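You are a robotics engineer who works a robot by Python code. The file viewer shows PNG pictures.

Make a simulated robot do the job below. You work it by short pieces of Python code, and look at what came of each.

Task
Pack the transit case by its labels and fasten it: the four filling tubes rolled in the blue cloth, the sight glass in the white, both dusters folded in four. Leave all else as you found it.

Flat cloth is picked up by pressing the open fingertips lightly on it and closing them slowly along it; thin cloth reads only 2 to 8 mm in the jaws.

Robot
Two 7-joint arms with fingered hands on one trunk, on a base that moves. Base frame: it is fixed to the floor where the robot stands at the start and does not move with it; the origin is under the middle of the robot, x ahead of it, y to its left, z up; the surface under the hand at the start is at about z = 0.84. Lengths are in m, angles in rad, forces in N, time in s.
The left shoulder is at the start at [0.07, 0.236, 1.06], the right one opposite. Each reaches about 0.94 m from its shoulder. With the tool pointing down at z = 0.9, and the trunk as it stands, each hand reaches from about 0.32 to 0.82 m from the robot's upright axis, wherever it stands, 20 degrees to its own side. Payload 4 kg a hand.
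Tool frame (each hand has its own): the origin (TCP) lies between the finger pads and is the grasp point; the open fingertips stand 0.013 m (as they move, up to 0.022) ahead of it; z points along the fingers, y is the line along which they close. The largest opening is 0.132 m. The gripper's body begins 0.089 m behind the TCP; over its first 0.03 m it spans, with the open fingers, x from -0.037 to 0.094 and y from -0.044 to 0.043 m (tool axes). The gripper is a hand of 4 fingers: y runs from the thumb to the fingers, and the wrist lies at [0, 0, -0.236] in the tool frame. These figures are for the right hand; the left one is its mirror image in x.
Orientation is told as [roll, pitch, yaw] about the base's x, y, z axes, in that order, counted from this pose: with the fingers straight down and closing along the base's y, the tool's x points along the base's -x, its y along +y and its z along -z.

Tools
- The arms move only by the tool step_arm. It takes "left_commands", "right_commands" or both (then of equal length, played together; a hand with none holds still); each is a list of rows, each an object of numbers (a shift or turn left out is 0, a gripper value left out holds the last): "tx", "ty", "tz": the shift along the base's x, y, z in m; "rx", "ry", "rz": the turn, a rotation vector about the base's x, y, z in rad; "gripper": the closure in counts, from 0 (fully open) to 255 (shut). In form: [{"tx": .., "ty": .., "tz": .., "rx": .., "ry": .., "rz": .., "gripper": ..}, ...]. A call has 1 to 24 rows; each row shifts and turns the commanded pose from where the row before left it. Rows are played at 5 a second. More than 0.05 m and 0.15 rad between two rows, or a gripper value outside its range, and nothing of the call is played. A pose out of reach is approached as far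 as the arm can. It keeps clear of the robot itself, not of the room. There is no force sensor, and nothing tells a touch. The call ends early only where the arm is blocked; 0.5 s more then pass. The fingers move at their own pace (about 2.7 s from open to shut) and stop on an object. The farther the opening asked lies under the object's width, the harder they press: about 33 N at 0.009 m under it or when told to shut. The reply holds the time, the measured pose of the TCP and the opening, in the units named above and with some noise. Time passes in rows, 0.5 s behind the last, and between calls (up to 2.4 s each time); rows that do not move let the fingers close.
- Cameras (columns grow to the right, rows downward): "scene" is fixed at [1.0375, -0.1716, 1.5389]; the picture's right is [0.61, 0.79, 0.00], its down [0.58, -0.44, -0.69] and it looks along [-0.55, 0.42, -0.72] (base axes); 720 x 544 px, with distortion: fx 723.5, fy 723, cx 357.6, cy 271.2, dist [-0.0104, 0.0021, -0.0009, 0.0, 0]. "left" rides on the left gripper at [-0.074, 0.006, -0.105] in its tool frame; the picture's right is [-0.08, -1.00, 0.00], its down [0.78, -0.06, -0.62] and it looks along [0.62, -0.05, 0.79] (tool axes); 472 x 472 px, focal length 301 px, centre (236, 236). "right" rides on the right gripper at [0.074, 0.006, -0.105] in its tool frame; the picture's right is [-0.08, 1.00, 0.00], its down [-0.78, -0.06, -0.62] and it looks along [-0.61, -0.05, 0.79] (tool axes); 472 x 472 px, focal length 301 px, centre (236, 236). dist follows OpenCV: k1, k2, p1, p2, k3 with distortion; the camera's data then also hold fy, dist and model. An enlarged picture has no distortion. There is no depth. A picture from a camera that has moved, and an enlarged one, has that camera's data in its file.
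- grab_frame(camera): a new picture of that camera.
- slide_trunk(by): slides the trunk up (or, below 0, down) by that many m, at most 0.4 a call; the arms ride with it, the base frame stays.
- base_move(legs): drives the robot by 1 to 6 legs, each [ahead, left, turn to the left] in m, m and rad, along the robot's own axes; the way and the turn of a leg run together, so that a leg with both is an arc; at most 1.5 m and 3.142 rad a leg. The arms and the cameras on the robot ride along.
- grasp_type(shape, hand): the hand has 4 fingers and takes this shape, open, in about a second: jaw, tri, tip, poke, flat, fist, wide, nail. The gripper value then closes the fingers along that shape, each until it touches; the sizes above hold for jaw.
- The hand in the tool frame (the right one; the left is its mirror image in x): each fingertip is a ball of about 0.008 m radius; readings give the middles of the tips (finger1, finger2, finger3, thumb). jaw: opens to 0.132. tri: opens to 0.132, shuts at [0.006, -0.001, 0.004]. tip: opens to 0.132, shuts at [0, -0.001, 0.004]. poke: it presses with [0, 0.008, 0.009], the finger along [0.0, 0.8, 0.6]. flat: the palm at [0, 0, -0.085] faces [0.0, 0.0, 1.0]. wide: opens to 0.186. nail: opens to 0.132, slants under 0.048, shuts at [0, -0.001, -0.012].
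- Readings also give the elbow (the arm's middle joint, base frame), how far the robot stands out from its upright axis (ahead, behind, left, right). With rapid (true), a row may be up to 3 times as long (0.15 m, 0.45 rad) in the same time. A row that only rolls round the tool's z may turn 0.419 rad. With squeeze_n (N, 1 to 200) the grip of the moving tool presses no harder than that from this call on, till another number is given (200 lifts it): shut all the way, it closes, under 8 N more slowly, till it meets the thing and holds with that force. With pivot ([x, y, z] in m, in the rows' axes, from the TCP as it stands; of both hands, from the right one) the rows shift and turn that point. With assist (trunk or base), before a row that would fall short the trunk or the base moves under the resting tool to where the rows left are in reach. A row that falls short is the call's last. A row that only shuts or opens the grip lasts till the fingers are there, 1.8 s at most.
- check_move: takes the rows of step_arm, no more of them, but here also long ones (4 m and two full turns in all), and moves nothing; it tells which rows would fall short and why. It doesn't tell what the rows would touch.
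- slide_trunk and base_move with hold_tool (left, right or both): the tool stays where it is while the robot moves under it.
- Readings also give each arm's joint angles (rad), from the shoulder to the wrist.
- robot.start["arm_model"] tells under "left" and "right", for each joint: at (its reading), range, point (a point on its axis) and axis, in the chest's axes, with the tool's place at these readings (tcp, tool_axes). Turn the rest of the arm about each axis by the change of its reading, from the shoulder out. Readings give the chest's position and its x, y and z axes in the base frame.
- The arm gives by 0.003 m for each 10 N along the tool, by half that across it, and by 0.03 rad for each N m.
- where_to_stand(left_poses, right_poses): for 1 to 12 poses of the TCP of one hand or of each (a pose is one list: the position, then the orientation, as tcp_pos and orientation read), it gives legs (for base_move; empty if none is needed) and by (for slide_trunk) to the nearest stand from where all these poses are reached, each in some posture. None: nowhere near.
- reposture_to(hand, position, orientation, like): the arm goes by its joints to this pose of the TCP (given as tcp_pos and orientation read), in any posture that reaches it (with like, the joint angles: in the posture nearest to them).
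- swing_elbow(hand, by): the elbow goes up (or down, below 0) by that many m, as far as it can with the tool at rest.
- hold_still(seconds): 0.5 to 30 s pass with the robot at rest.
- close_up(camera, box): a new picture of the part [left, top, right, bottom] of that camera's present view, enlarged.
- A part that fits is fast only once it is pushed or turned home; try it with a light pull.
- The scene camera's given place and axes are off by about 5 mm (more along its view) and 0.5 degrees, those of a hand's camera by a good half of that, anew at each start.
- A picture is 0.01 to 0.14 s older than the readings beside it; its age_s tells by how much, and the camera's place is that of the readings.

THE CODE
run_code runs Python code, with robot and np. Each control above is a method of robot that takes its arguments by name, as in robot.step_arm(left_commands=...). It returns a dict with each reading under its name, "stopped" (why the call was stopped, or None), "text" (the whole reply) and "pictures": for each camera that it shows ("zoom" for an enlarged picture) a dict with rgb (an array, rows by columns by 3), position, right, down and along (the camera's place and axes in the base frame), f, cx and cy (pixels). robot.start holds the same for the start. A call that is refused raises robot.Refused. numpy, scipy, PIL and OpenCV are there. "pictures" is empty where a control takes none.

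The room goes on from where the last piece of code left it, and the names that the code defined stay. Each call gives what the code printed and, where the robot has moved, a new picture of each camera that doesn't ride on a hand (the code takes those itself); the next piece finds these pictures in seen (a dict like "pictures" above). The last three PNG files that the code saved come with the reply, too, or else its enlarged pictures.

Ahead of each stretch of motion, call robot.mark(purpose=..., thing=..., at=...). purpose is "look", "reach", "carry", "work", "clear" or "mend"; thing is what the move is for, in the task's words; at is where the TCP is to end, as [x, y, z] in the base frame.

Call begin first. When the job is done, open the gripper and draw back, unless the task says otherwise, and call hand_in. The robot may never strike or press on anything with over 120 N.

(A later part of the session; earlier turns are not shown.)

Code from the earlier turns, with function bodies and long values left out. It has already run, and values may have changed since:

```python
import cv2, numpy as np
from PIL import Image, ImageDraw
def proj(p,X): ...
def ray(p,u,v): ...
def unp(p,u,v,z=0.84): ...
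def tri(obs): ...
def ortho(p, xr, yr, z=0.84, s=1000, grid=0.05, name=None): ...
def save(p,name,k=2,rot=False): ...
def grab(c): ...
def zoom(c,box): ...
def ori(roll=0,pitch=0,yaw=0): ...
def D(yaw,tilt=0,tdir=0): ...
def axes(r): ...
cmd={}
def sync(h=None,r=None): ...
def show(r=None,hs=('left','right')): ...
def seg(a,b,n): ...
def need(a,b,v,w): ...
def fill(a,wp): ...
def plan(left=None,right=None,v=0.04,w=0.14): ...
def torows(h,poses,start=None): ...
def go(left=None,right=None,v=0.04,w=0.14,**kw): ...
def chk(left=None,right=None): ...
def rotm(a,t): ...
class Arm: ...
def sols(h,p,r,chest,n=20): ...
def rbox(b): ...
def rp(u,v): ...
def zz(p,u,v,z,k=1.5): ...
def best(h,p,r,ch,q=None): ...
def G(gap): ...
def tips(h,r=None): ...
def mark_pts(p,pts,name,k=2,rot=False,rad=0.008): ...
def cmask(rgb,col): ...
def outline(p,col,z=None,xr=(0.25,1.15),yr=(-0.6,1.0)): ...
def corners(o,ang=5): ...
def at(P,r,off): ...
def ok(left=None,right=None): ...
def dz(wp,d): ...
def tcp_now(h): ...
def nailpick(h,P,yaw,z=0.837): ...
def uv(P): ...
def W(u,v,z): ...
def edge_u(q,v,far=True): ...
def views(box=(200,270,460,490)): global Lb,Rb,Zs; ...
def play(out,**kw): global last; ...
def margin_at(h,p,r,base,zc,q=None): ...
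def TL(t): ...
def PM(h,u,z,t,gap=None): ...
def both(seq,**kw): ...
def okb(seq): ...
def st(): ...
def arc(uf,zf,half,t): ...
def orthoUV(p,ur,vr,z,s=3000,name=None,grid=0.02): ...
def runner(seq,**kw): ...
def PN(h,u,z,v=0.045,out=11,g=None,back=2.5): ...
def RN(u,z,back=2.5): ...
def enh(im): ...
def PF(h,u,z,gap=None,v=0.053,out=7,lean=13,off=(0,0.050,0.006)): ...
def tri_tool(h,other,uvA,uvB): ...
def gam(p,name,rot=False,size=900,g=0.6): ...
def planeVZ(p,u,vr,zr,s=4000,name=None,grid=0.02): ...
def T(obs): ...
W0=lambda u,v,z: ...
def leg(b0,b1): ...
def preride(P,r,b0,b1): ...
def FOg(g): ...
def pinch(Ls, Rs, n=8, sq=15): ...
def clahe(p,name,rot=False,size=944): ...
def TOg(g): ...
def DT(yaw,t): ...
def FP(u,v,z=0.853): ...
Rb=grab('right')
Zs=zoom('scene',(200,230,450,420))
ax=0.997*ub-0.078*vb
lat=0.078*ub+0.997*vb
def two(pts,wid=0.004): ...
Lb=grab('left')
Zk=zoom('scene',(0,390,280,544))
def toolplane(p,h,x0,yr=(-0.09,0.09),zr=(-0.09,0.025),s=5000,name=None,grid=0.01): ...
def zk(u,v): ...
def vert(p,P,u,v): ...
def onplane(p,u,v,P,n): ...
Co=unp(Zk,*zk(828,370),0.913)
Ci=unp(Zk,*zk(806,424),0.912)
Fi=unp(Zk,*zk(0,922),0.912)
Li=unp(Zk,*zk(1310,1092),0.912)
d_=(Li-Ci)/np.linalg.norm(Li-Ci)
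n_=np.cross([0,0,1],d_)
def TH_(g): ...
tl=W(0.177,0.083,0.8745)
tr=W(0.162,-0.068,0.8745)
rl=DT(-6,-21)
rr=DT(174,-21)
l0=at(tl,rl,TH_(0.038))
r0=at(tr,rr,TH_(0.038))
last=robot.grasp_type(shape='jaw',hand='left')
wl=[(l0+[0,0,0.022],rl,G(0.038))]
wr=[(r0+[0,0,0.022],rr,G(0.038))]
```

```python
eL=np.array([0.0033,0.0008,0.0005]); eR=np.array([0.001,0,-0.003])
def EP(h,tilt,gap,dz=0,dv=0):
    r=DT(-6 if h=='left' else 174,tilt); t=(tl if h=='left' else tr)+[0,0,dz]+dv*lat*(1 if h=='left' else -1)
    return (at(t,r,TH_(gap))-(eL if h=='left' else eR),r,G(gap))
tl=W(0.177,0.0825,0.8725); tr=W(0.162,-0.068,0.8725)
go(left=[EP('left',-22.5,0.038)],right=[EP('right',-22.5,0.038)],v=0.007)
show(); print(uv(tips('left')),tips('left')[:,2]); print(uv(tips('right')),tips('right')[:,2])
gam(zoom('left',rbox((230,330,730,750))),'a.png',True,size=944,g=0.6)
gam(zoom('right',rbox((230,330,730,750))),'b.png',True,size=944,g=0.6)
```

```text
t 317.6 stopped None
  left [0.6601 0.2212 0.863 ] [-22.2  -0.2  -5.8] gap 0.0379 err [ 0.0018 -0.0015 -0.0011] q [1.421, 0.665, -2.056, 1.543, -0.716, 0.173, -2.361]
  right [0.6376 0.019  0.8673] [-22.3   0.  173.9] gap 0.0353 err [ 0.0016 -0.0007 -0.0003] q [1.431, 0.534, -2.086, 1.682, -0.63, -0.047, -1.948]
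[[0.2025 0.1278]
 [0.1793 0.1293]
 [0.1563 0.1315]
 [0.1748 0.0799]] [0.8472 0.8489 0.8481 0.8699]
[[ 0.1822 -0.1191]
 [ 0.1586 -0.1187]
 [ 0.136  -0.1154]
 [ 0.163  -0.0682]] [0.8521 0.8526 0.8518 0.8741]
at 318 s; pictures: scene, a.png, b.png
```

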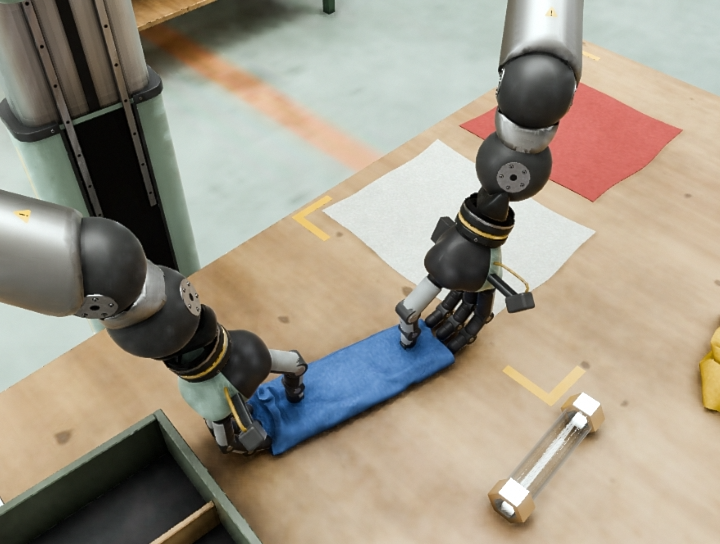

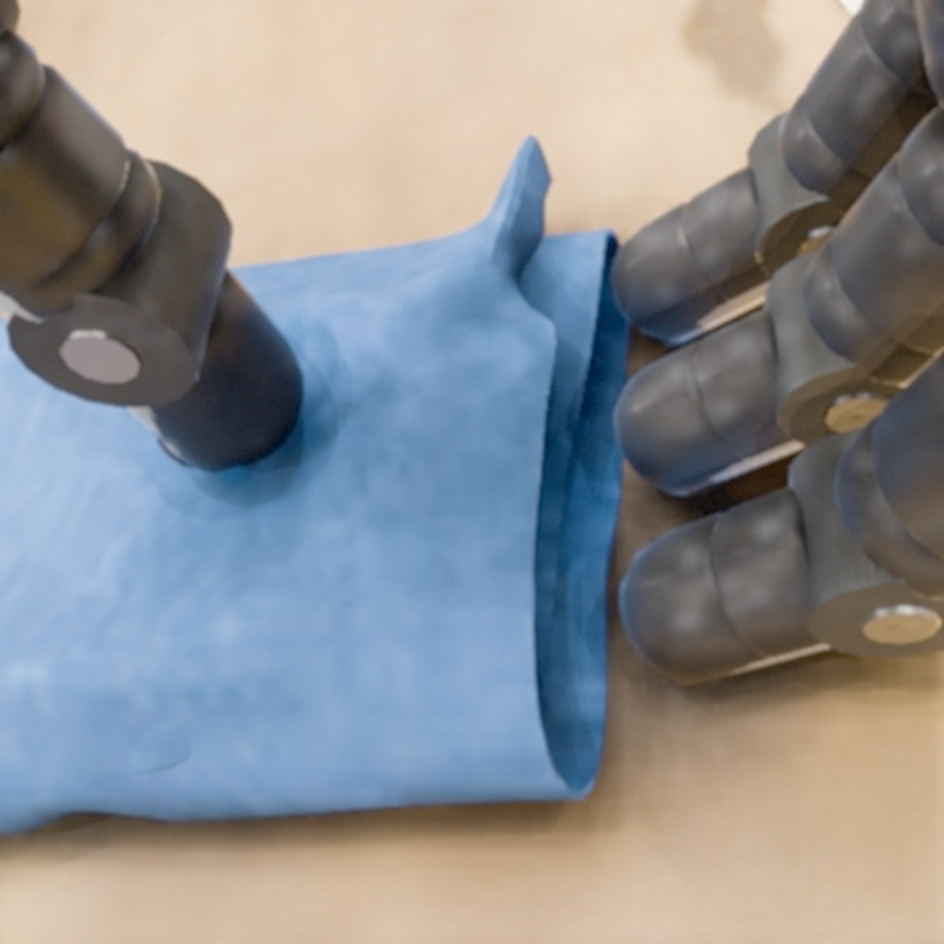

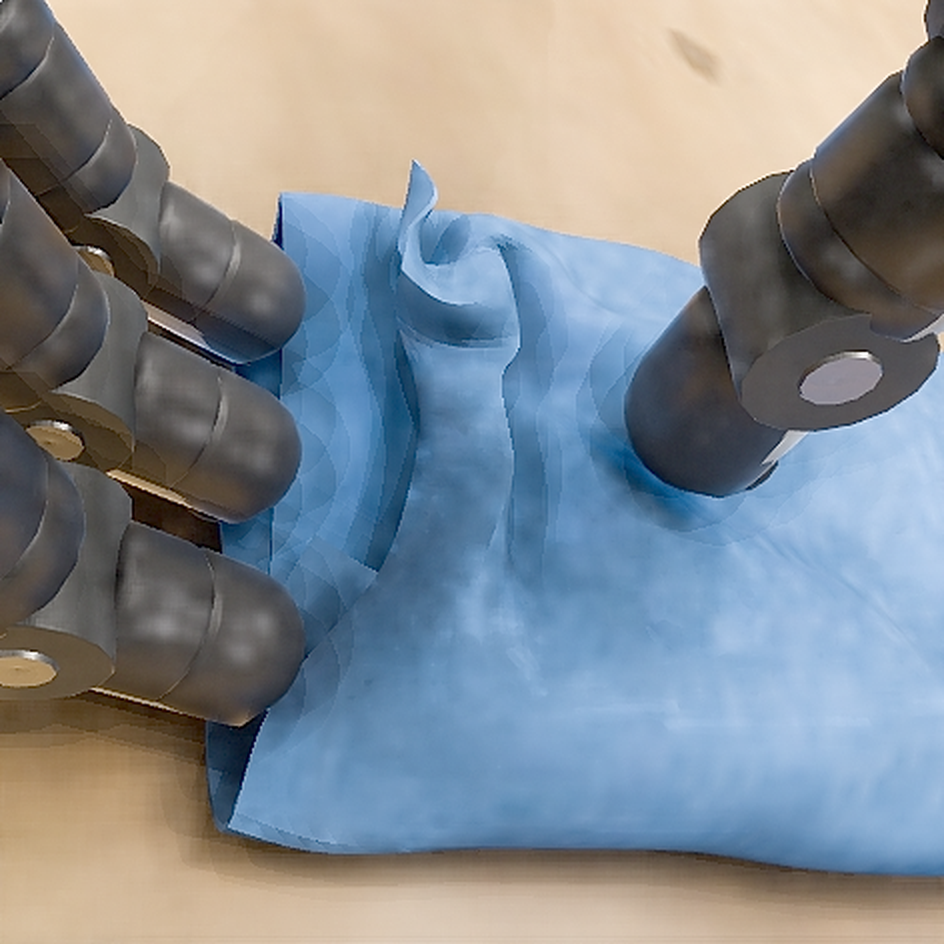

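```python
go(right=[EP('right',-19,0.047,dz=0.001),EP('right',-22.5,0.047,dz=0.001)],v=0.002,w=0.03)
print(uv(tips('right')),tips('right')[:,2])
def seq(h,ws):
    out=[];cur=cmd[h]
    for w_,n in ws: out+=seg(cur,list(w_),n); cur=list(w_)
    return out
o={'left':seq('left',[(EP('left',-25,0.032),2),(EP('left',-26,0.026),2),(EP('left',-22,0.018),2)]),
   'right':seq('right',[(EP('right',-26,0.036,0.001),2),(EP('right',-28,0.027,0.001),2),(EP('right',-23,0.018,0.001),2)])}
play(o,squeeze_n=20)
show(); print(uv(tips('left')),tips('left')[:,2]); print(uv(tips('right')),tips('right')[:,2])
gam(zoom('left',rbox((230,330,730,750))),'a.png',True,size=944,g=0.6)
gam(zoom('right',rbox((230,330,730,750))),'b.png',True,size=944,g=0.6)
```

```text
[[ 0.1797 -0.1287]
 [ 0.1575 -0.1271]
 [ 0.1344 -0.1247]
 [ 0.1622 -0.0681]] [0.8489 0.8484 0.8483 0.8737]
t 321.0 stopped None
  left [0.6583 0.2141 0.8661] [-21.8   0.1  -5.7] gap 0.0125 err [ 0.001   0.0005 -0.0019] q [1.424, 0.653, -2.049, 1.555, -0.73, 0.159, -2.339]
  right [0.6404 0.0267 0.8694] [-23.   -0.1 173.9] gap 0.0127 err [ 0.0034 -0.0023 -0.0028] q [1.426, 0.52, -2.072, 1.67, -0.632, -0.04, -1.944]
[[0.1999 0.108 ]
 [0.1767 0.1092]
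 [0.1548 0.1116]
 [0.1758 0.091 ]] [0.8577 0.8579 0.858  0.8687]
[[ 0.1856 -0.0986]
 [ 0.1627 -0.0966]
 [ 0.1394 -0.0954]
 [ 0.1634 -0.0824]] [0.8627 0.8601 0.8627 0.8723]
at 322 s; pictures: scene, a.png, b.png
```

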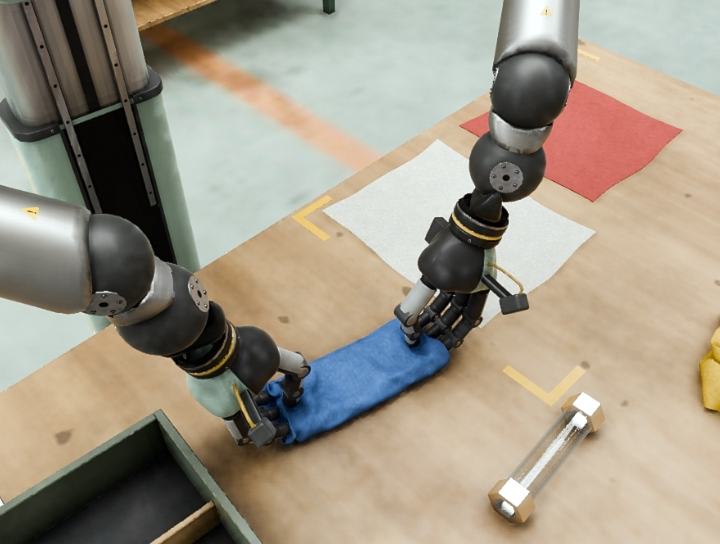

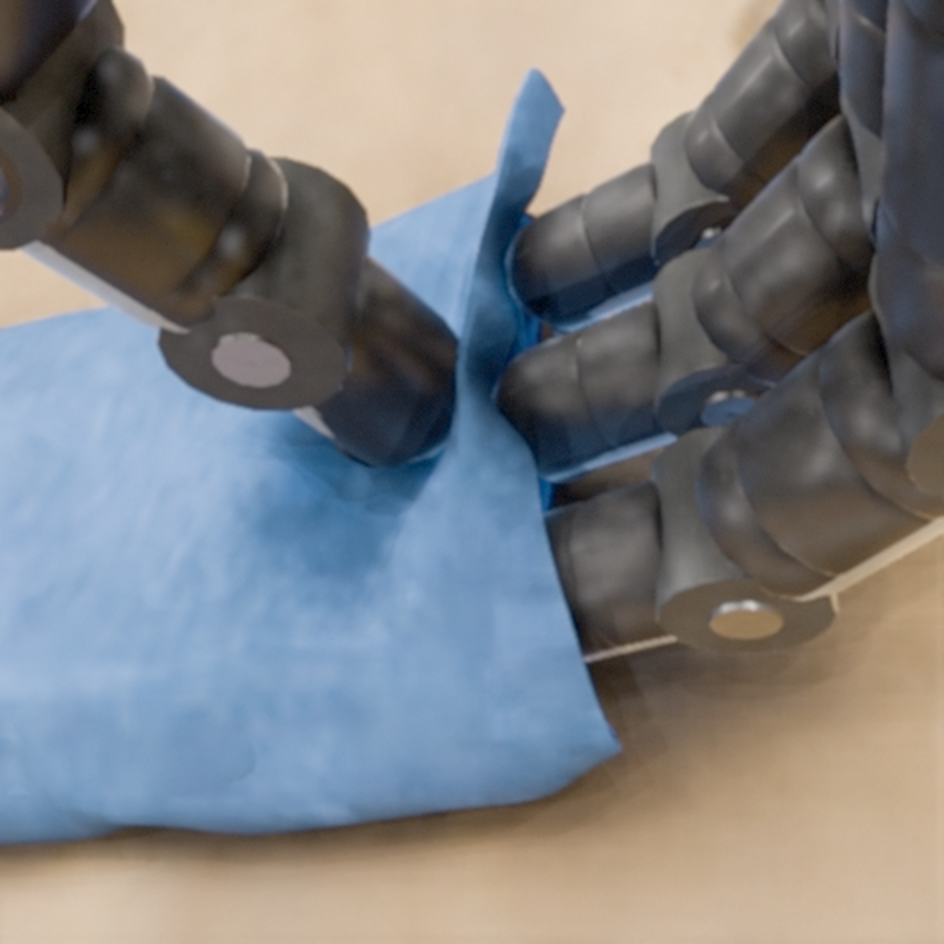

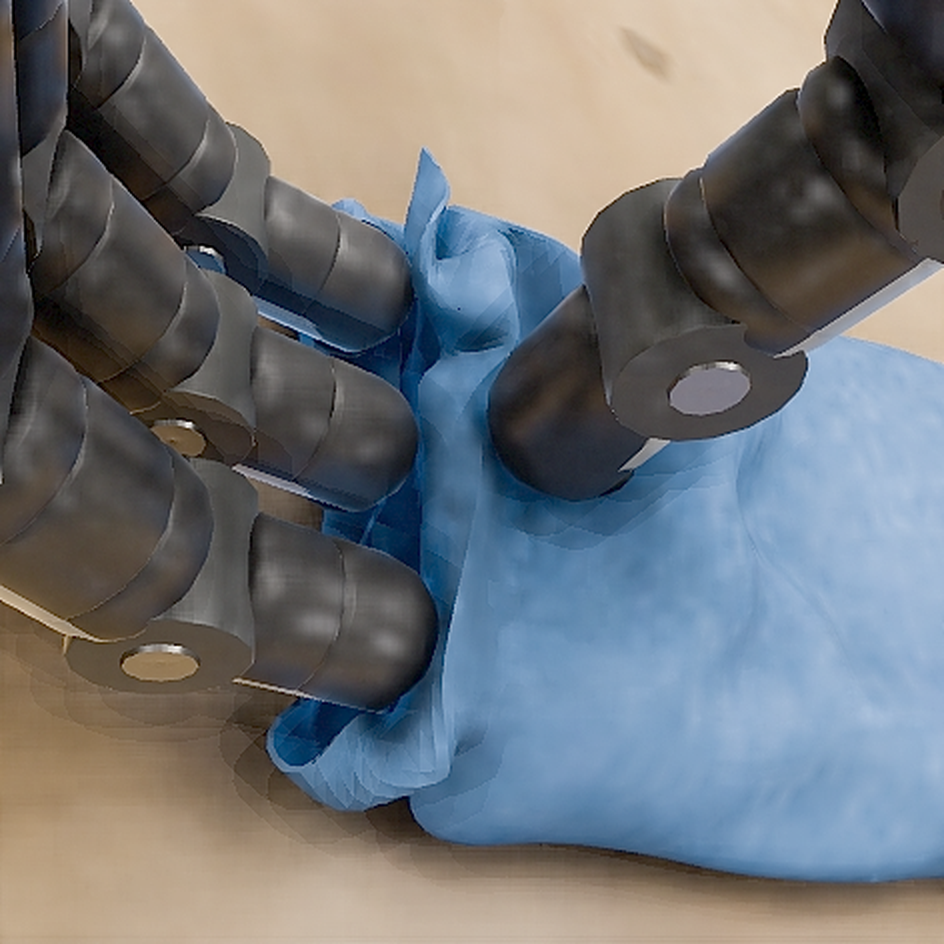

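```python
print(eL,eR,ax,lat)
views()
```

```text
[0.0033 0.0008 0.0005] [ 0.001  0.    -0.003] [ 0.9946 -0.1041  0.    ] [0.1041 0.9946 0.    ]
at 322 s; pictures: r.png, l.png, z.png
```

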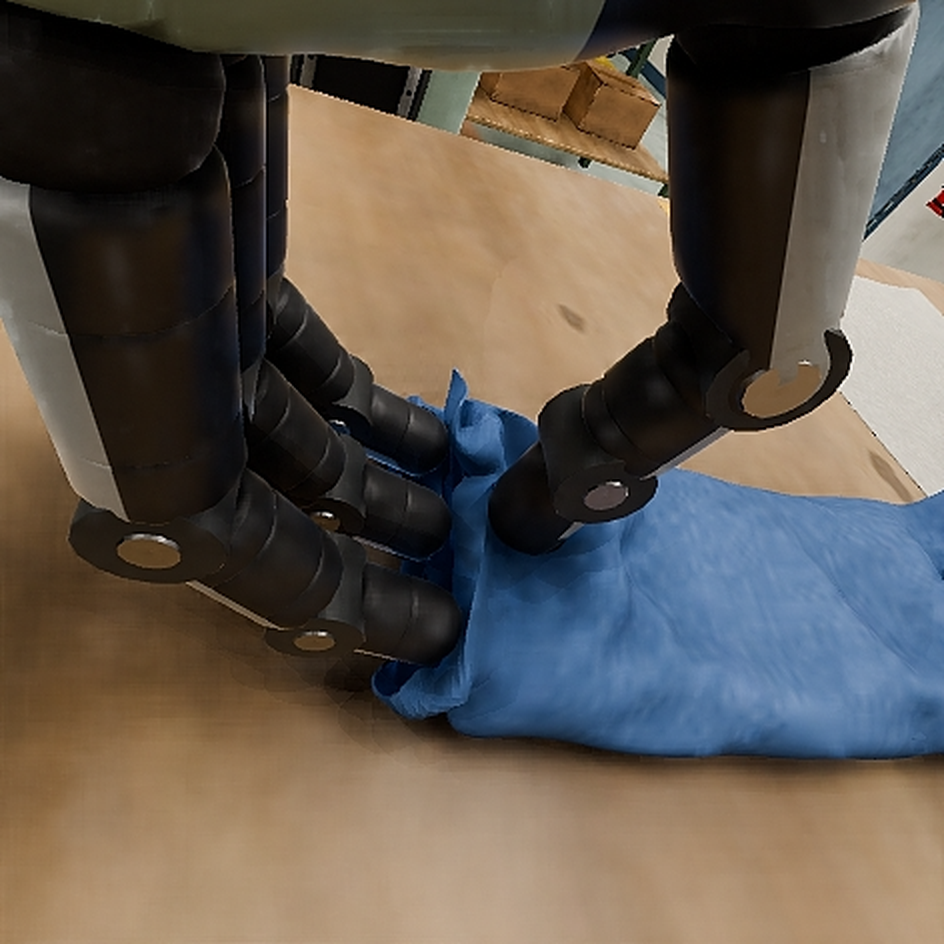

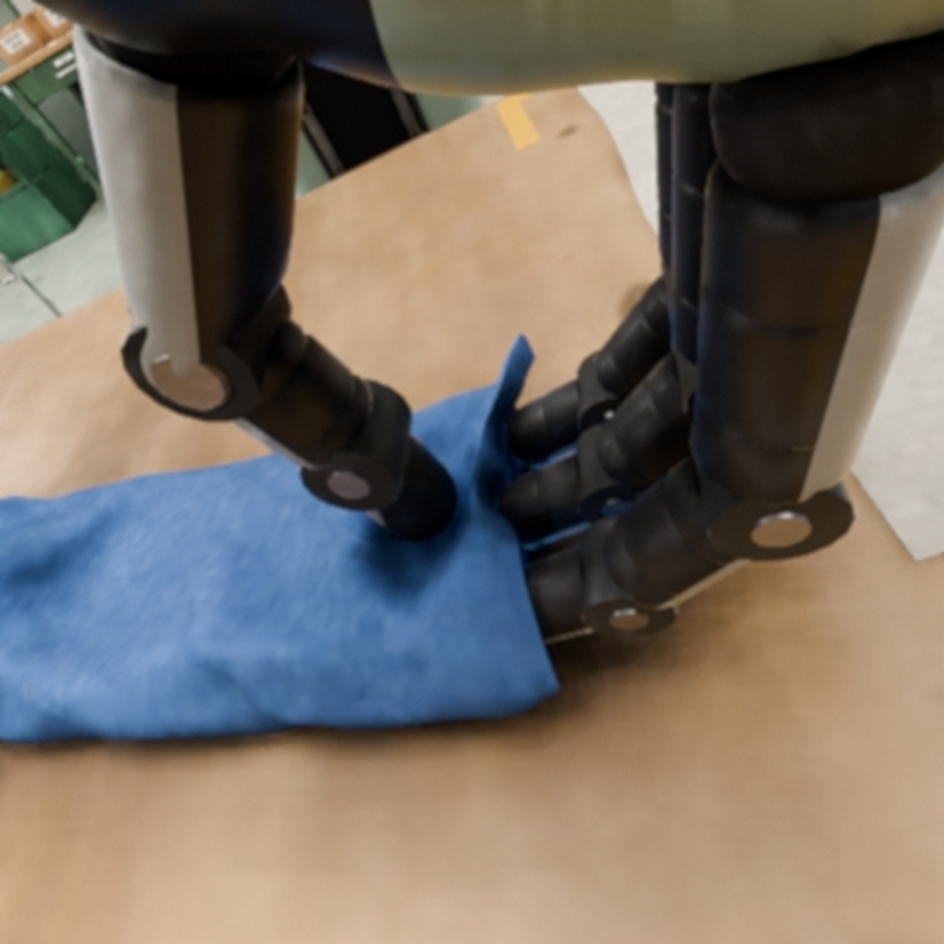

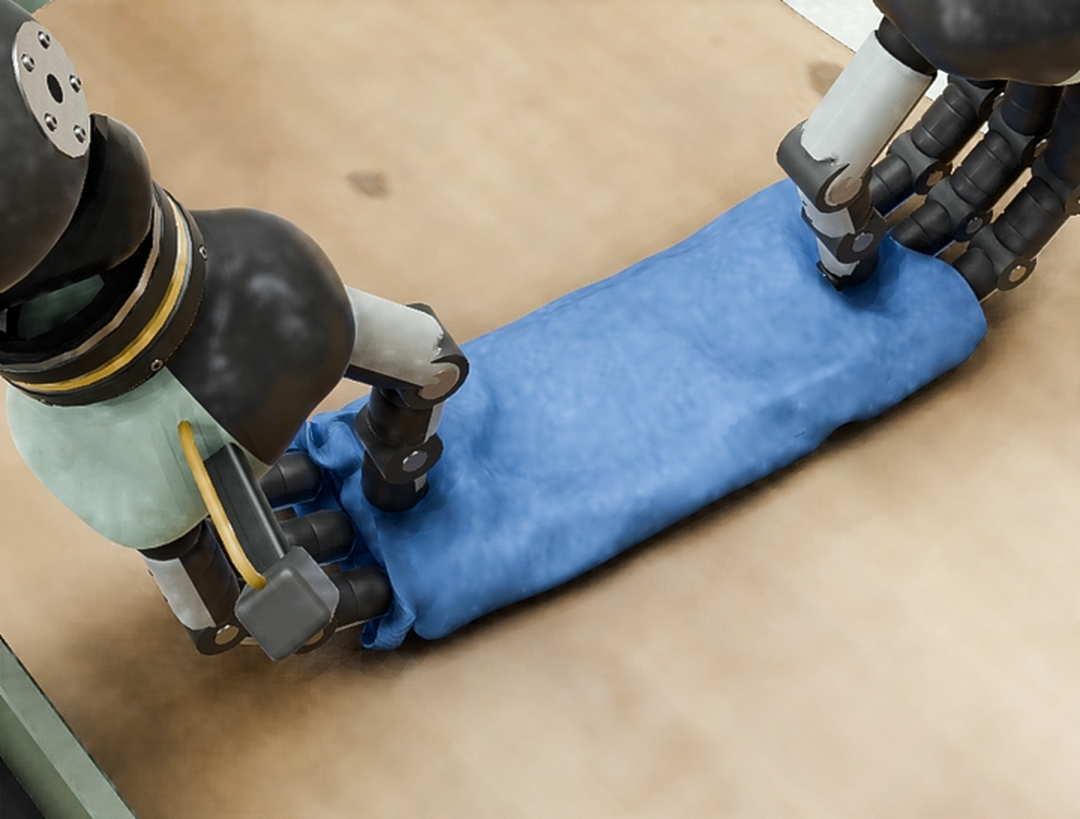

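```python
robot.mark(purpose='reach',thing='blue roll with the four filling tubes',at=[0.658,0.205,0.872])
o={'left':seq('left',[(EP('left',-14,0.008),2),(EP('left',-8,0.0),2),(EP('left',-8,0.0),1)]),
   'right':seq('right',[(EP('right',-14,0.008),2),(EP('right',-8,0.0),2),(EP('right',-8,0.0),1)])}
play(o,squeeze_n=20); show(); 
for h in('left','right'): print(h,tips(h).round(4).tolist(), last[h+'_fingertips'])
views()
```

```text
t 323.2 stopped None
  left [0.6594 0.206  0.8722] [-8.1 -0.1 -5.7] gap 0.0048 err [ 0.003   0.0009 -0.0015] q [1.489, 0.496, -2.072, 1.576, -0.911, 0.0, -2.173]
  right [0.6407 0.035  0.8745] [ -7.7  -0.1 174.1] gap 0.0019 err [ 0.0028 -0.0023 -0.0027] q [1.494, 0.298, -2.077, 1.588, -0.906, -0.061, -1.756]
left [[0.6825, 0.2056, 0.871], [0.6606, 0.2179, 0.8655], [0.6368, 0.2094, 0.8711], [0.6589, 0.204, 0.8733]] [[-0.023, 0.002, 0.001], [0.0, 0.0128, 0.0049], [0.0228, 0.0013, 0.0009], [0.0003, -0.0022, -0.0008]]
right [[0.6635, 0.032, 0.8723], [0.6396, 0.0218, 0.866], [0.6182, 0.0373, 0.8734], [0.641, 0.0356, 0.8758]] [[0.023, 0.0009, 0.0021], [0.0003, 0.0143, 0.0066], [-0.0226, 0.0002, 0.0011], [0.0002, -0.0008, -0.0012]]
at 324 s; pictures: scene, r.png, l.png, z.png
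```

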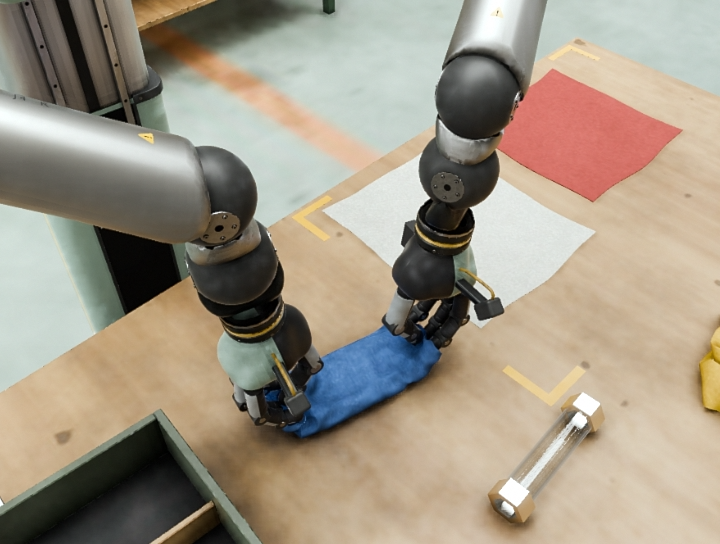

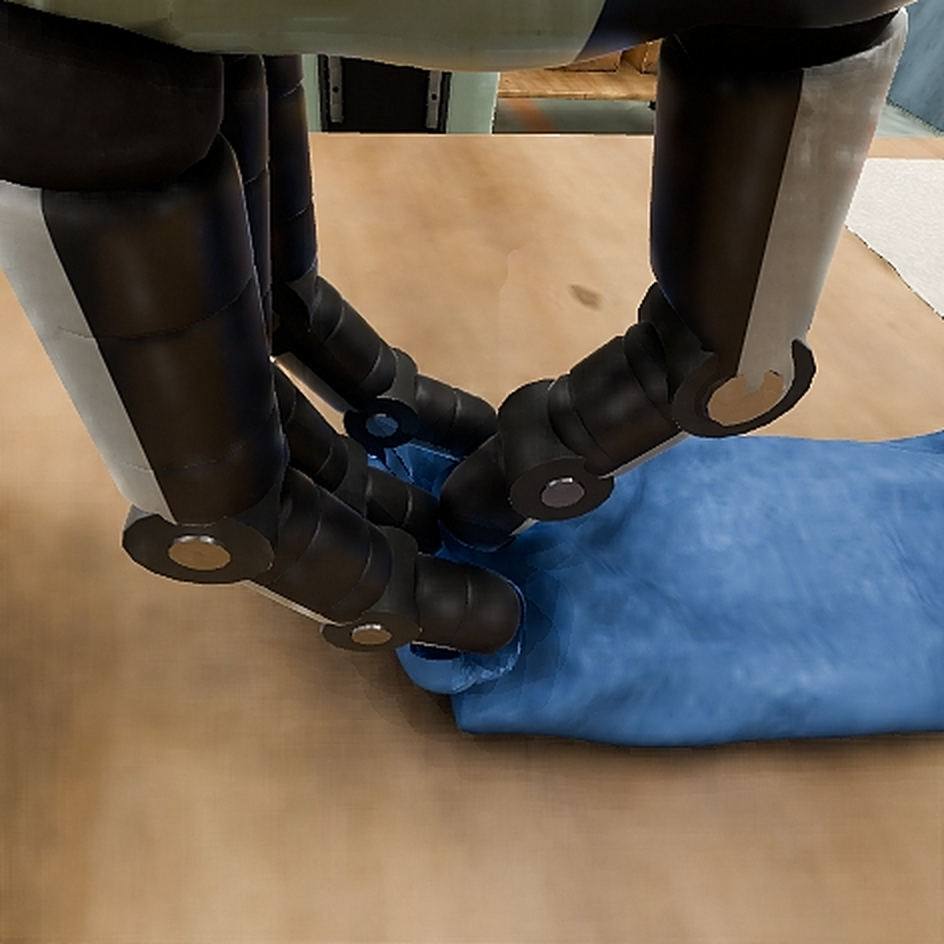

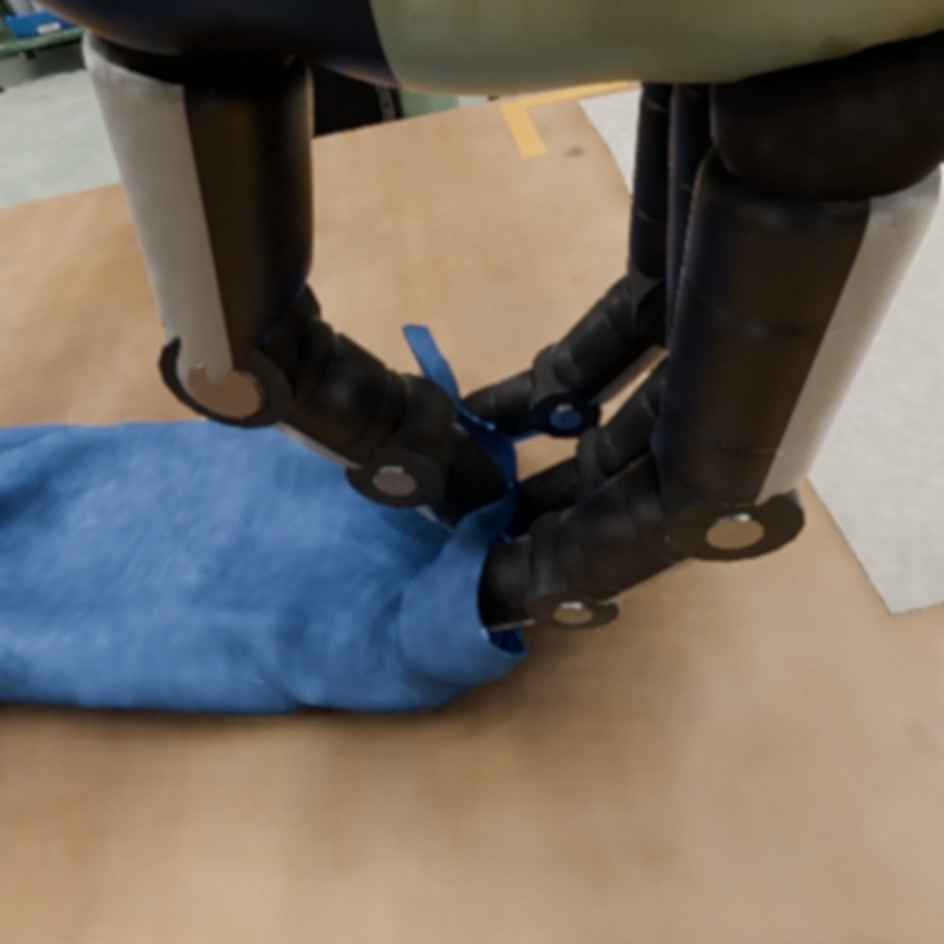

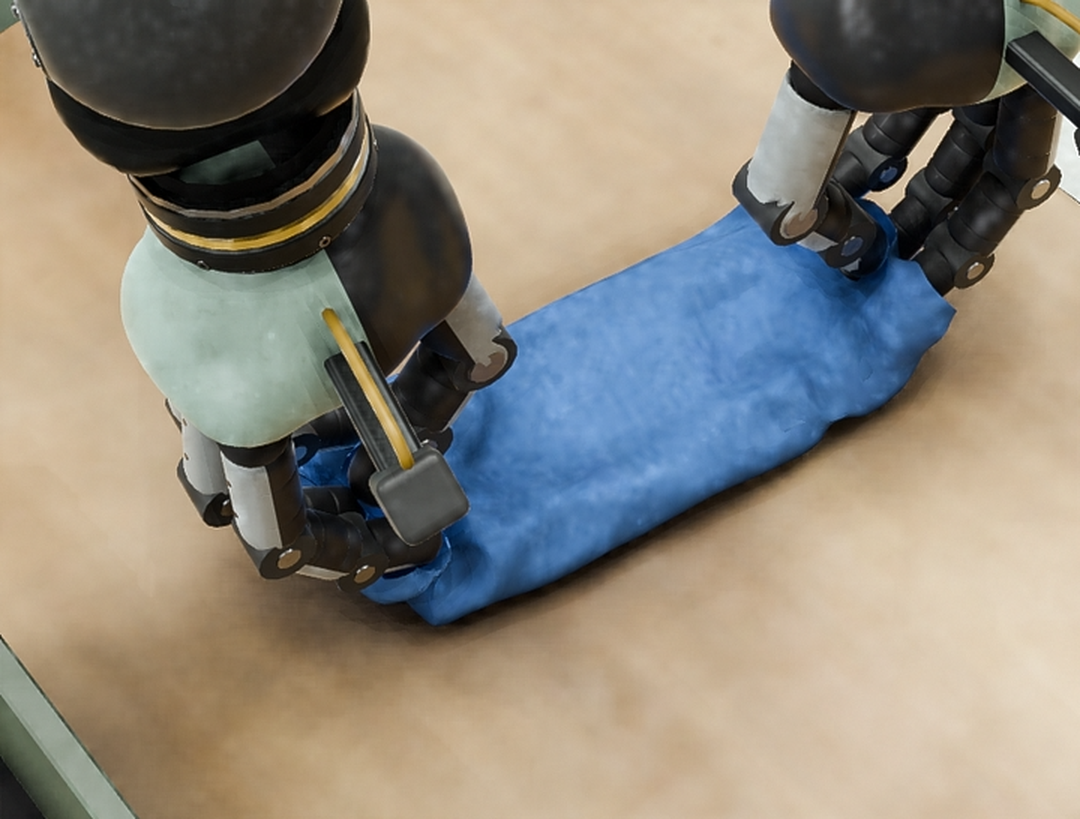

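```python
a=zoom('right',rbox((330,400,630,720))); gam(a,'r.png',rot=True)
b=zoom('left',rbox((330,380,630,700))); gam(b,'l.png',rot=True)
c=zoom('scene',(250,370,350,450)); gam(c,'z.png')
```

```text
at 324 s; pictures: r.png, l.png, z.png
```

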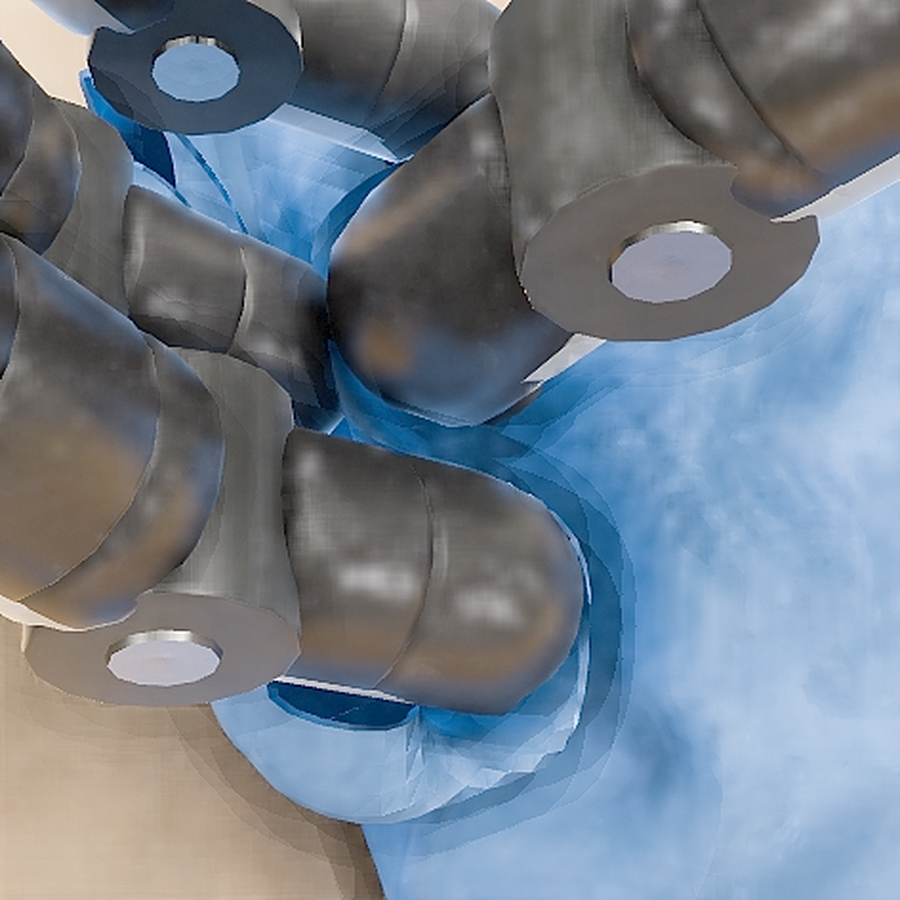

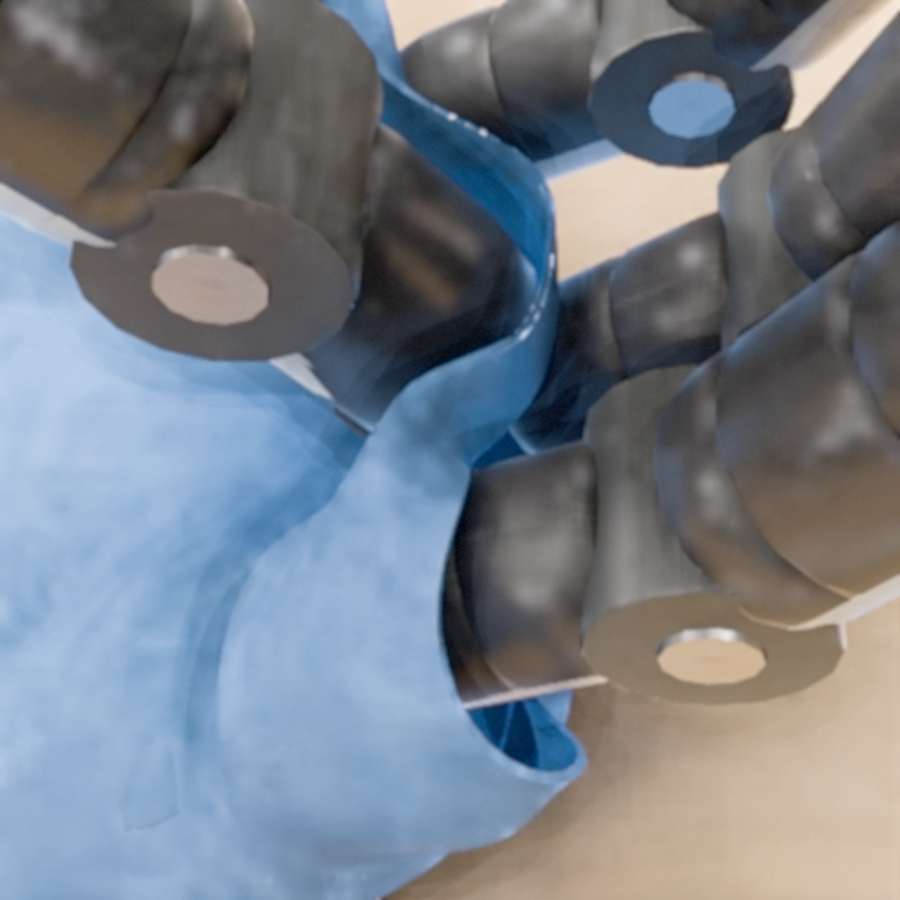

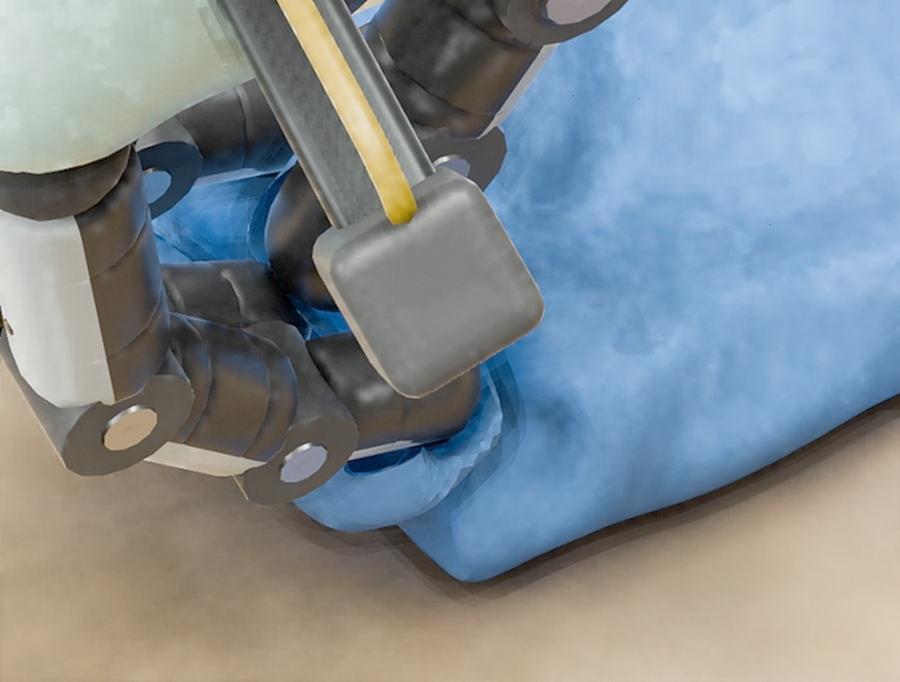

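```python
robot.mark(purpose='mend',thing='blue roll with the four filling tubes',at=[0.651,0.125,0.93])
o={h:seq(h,[(EP(h,-8,0.028,dz=0.003),3),(EP(h,-4,0.04,dz=0.03,dv=0.004),2)]) for h in('left','right')}
play(o); show()
Lw=[(np.array([0.665,0.26,0.95]),D(25),G(0.06)),(np.array([0.69,0.33,0.97]),D(95),G(0.075))]
Rw=[(np.array([0.643,0.055,0.945]),D(150),G(0.07)),(np.array([0.648,0.122,0.935]),D(84),G(0.115))]
print(ok(left=Lw,right=Rw))
go(left=Lw,right=Rw,v=0.035,w=0.148); show()
views((200,250,480,480))
```

```text
t 325.7 stopped None
  left [0.6616 0.2282 0.899 ] [-3.7  0.1 -5.9] gap 0.0379 err [ 0.0027 -0.0006 -0.004 ] q [1.559, 0.515, -2.075, 1.628, -1.004, -0.005, -2.142]
  right [0.6379 0.0119 0.9041] [ -4.   -0.1 174.1] gap 0.0358 err [ 0.0025 -0.0017 -0.0024] q [1.564, 0.319, -2.07, 1.656, -1.002, -0.042, -1.71]
True
t 329.6 stopped None
  left [0.6917 0.3311 0.9681] [ 0.3  0.1 94.9] gap 0.0742 err [ 0.0017  0.0011 -0.0019] q [1.602, 0.71, -1.902, 1.597, -1.258, 0.016, -0.602]
  right [0.6504 0.12   0.9334] [ 0.1  0.1 84. ] gap 0.1149 err [ 0.0024 -0.002  -0.0016] q [1.511, 0.002, -1.899, 1.34, -1.239, 0.014, -0.11]
at 330 s; pictures: scene, r.png, l.png, z.png
```

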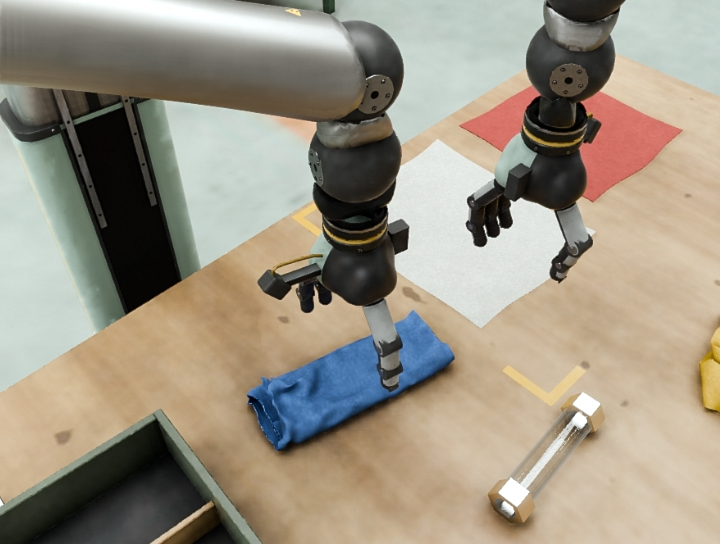

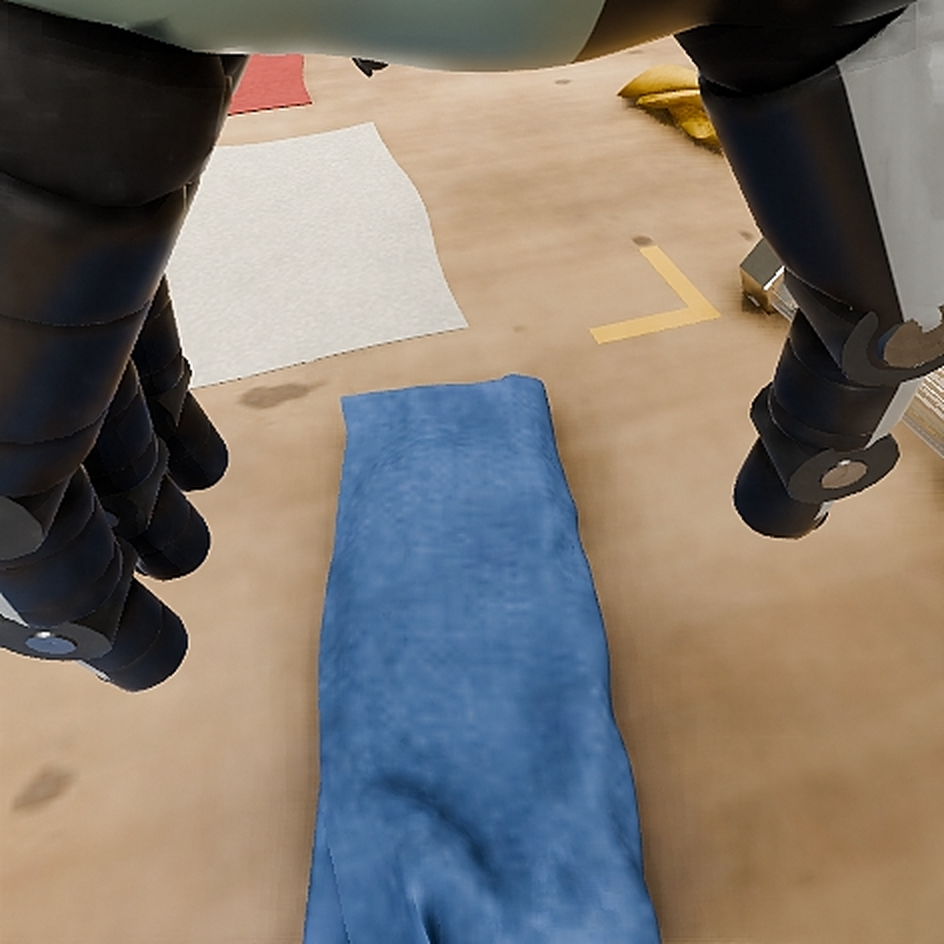

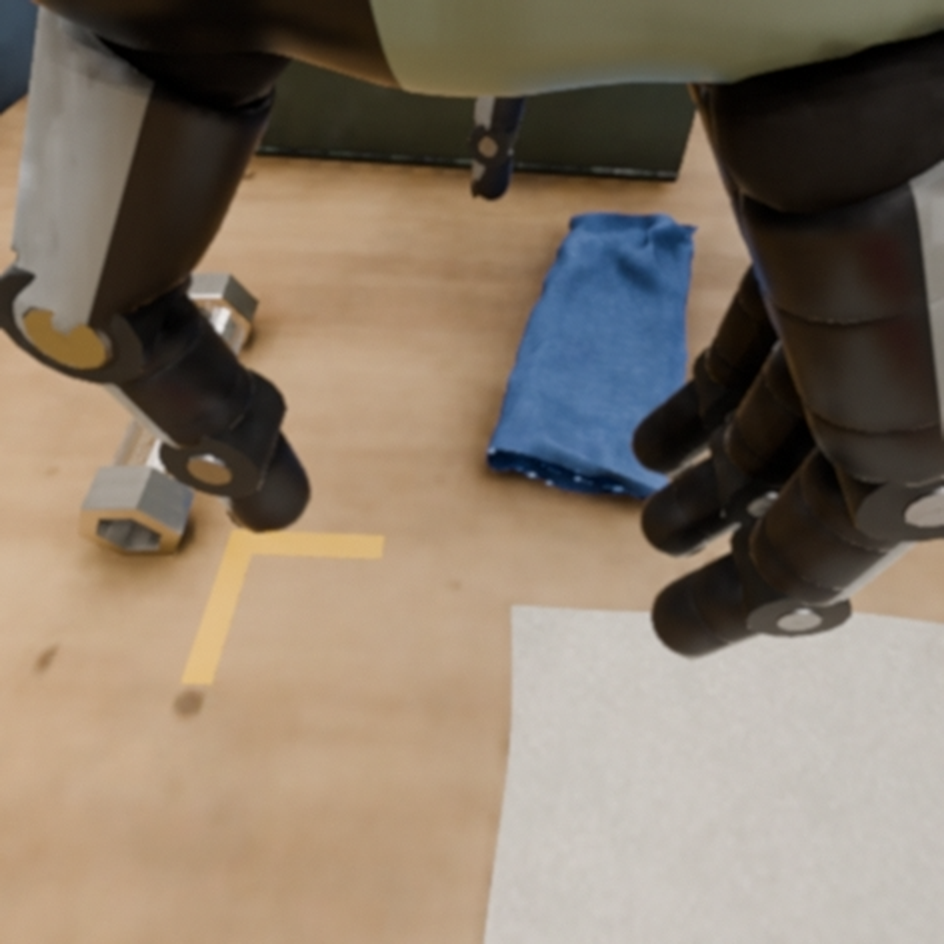

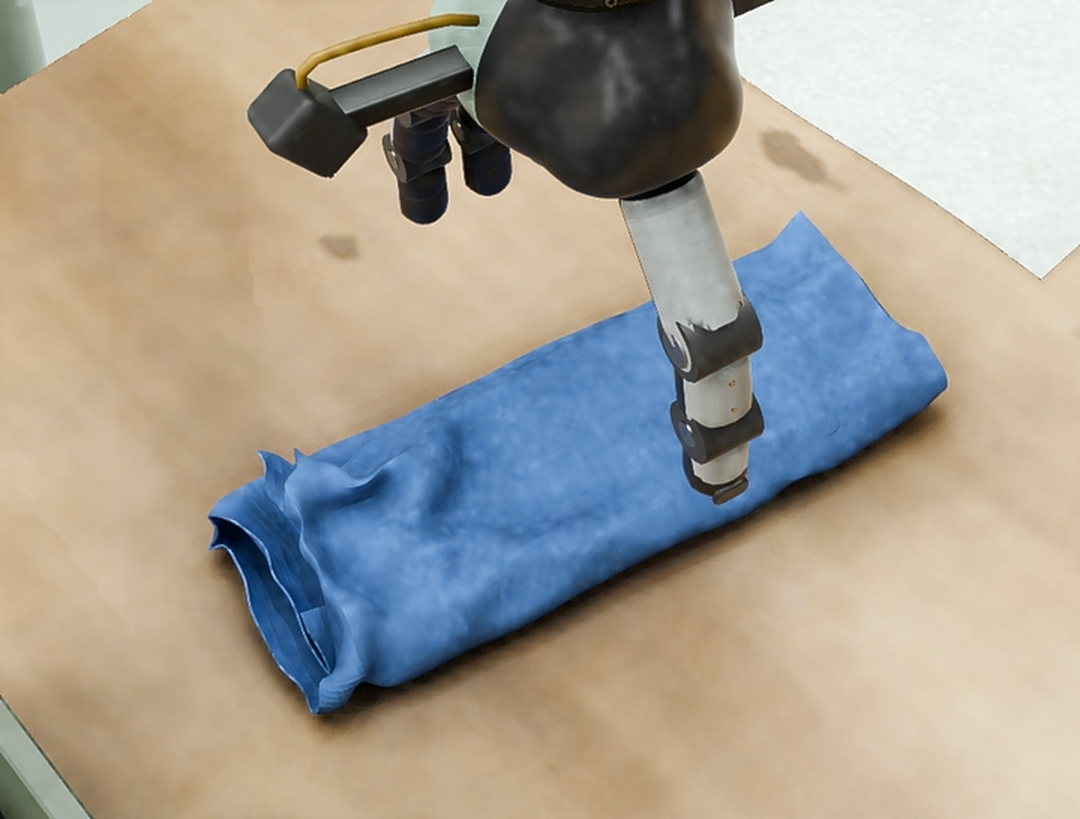

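```python
S=grab('scene')
ortho(Rb,(0.58,0.72),(-0.02,0.26),z=0.853,s=3500,grid=0.02,name='r.png')
ortho(Lb,(0.58,0.72),(-0.02,0.26),z=0.853,s=3500,grid=0.02,name='l.png')
ortho(Zs,(0.58,0.72),(-0.02,0.26),z=0.853,s=3500,grid=0.02,name='z.png')
print(last['right_fingertips'])
```

```text
[[0.0229, 0.0647, 0.0064], [0.0003, 0.0654, 0.0064], [-0.0225, 0.0646, 0.005], [0.0004, -0.0671, 0.004]]
at 330 s; pictures: r.png, l.png, z.png
```

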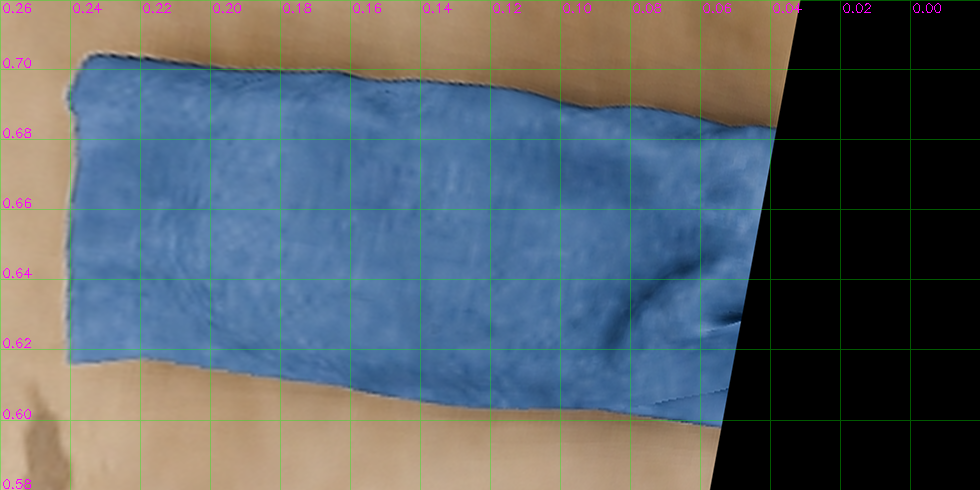

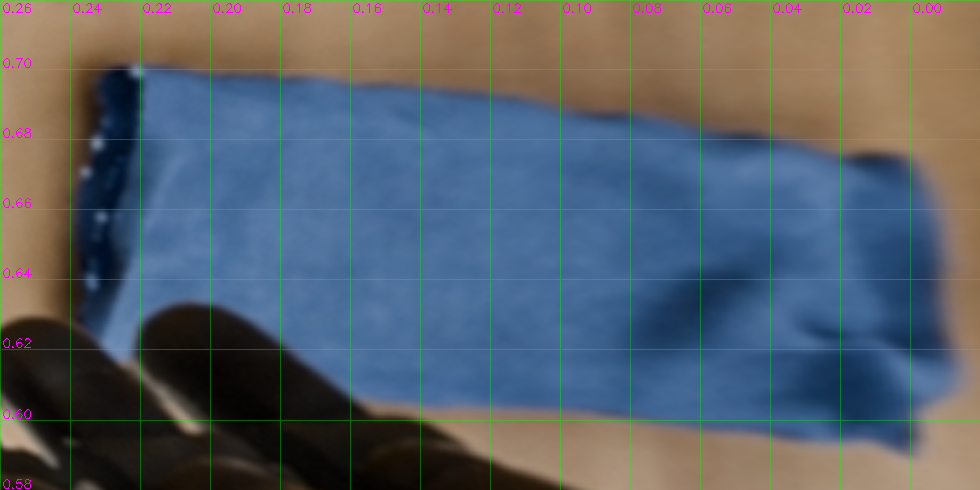

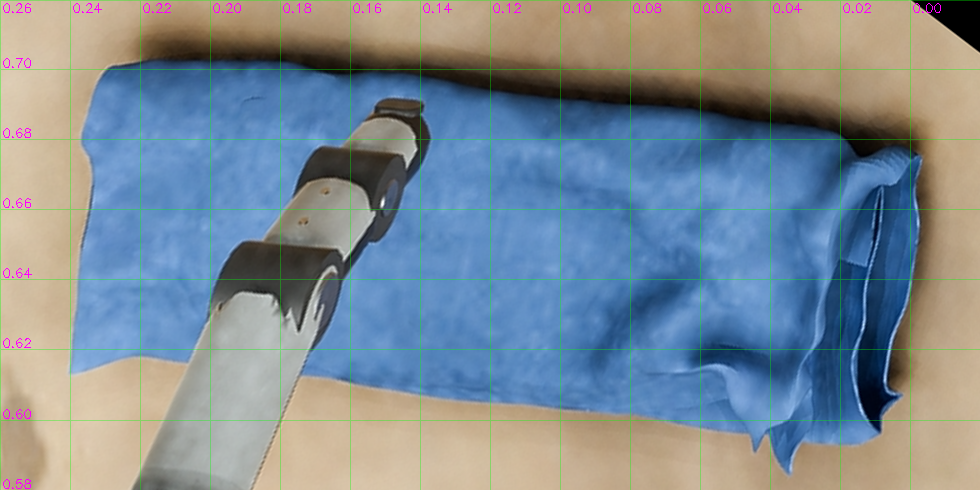

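```python
robot.mark(purpose='reach',thing='blue roll with the four filling tubes',at=[0.649,0.124,0.854])
p=np.array([0.6465,0.126,0.856])
o={'right':seq('right',[((p+[0,0,0.02],D(84),G(0.115)),2),((p,D(84),G(0.112)),2),((p,D(84),G(0.085)),2),((p+[0,0,0.0005],D(84),G(0.062)),4)])}
play(o,squeeze_n=12); show(hs=['right']); print(tips('right').round(4))
views((220,290,480,480))
```

```text
t 334.4 stopped None
  right [0.65   0.1244 0.8554] [ 0.2  0.1 84. ] gap 0.0546 err [ 0.0035 -0.0016 -0.0011] q [1.375, -0.061, -1.981, 1.175, -1.131, -0.031, -0.192]
[[0.6113 0.1054 0.8513]
 [0.6136 0.1285 0.8505]
 [0.6158 0.1506 0.8505]
 [0.6848 0.1208 0.8519]]
at 335 s; pictures: scene, r.png, l.png, z.png
```

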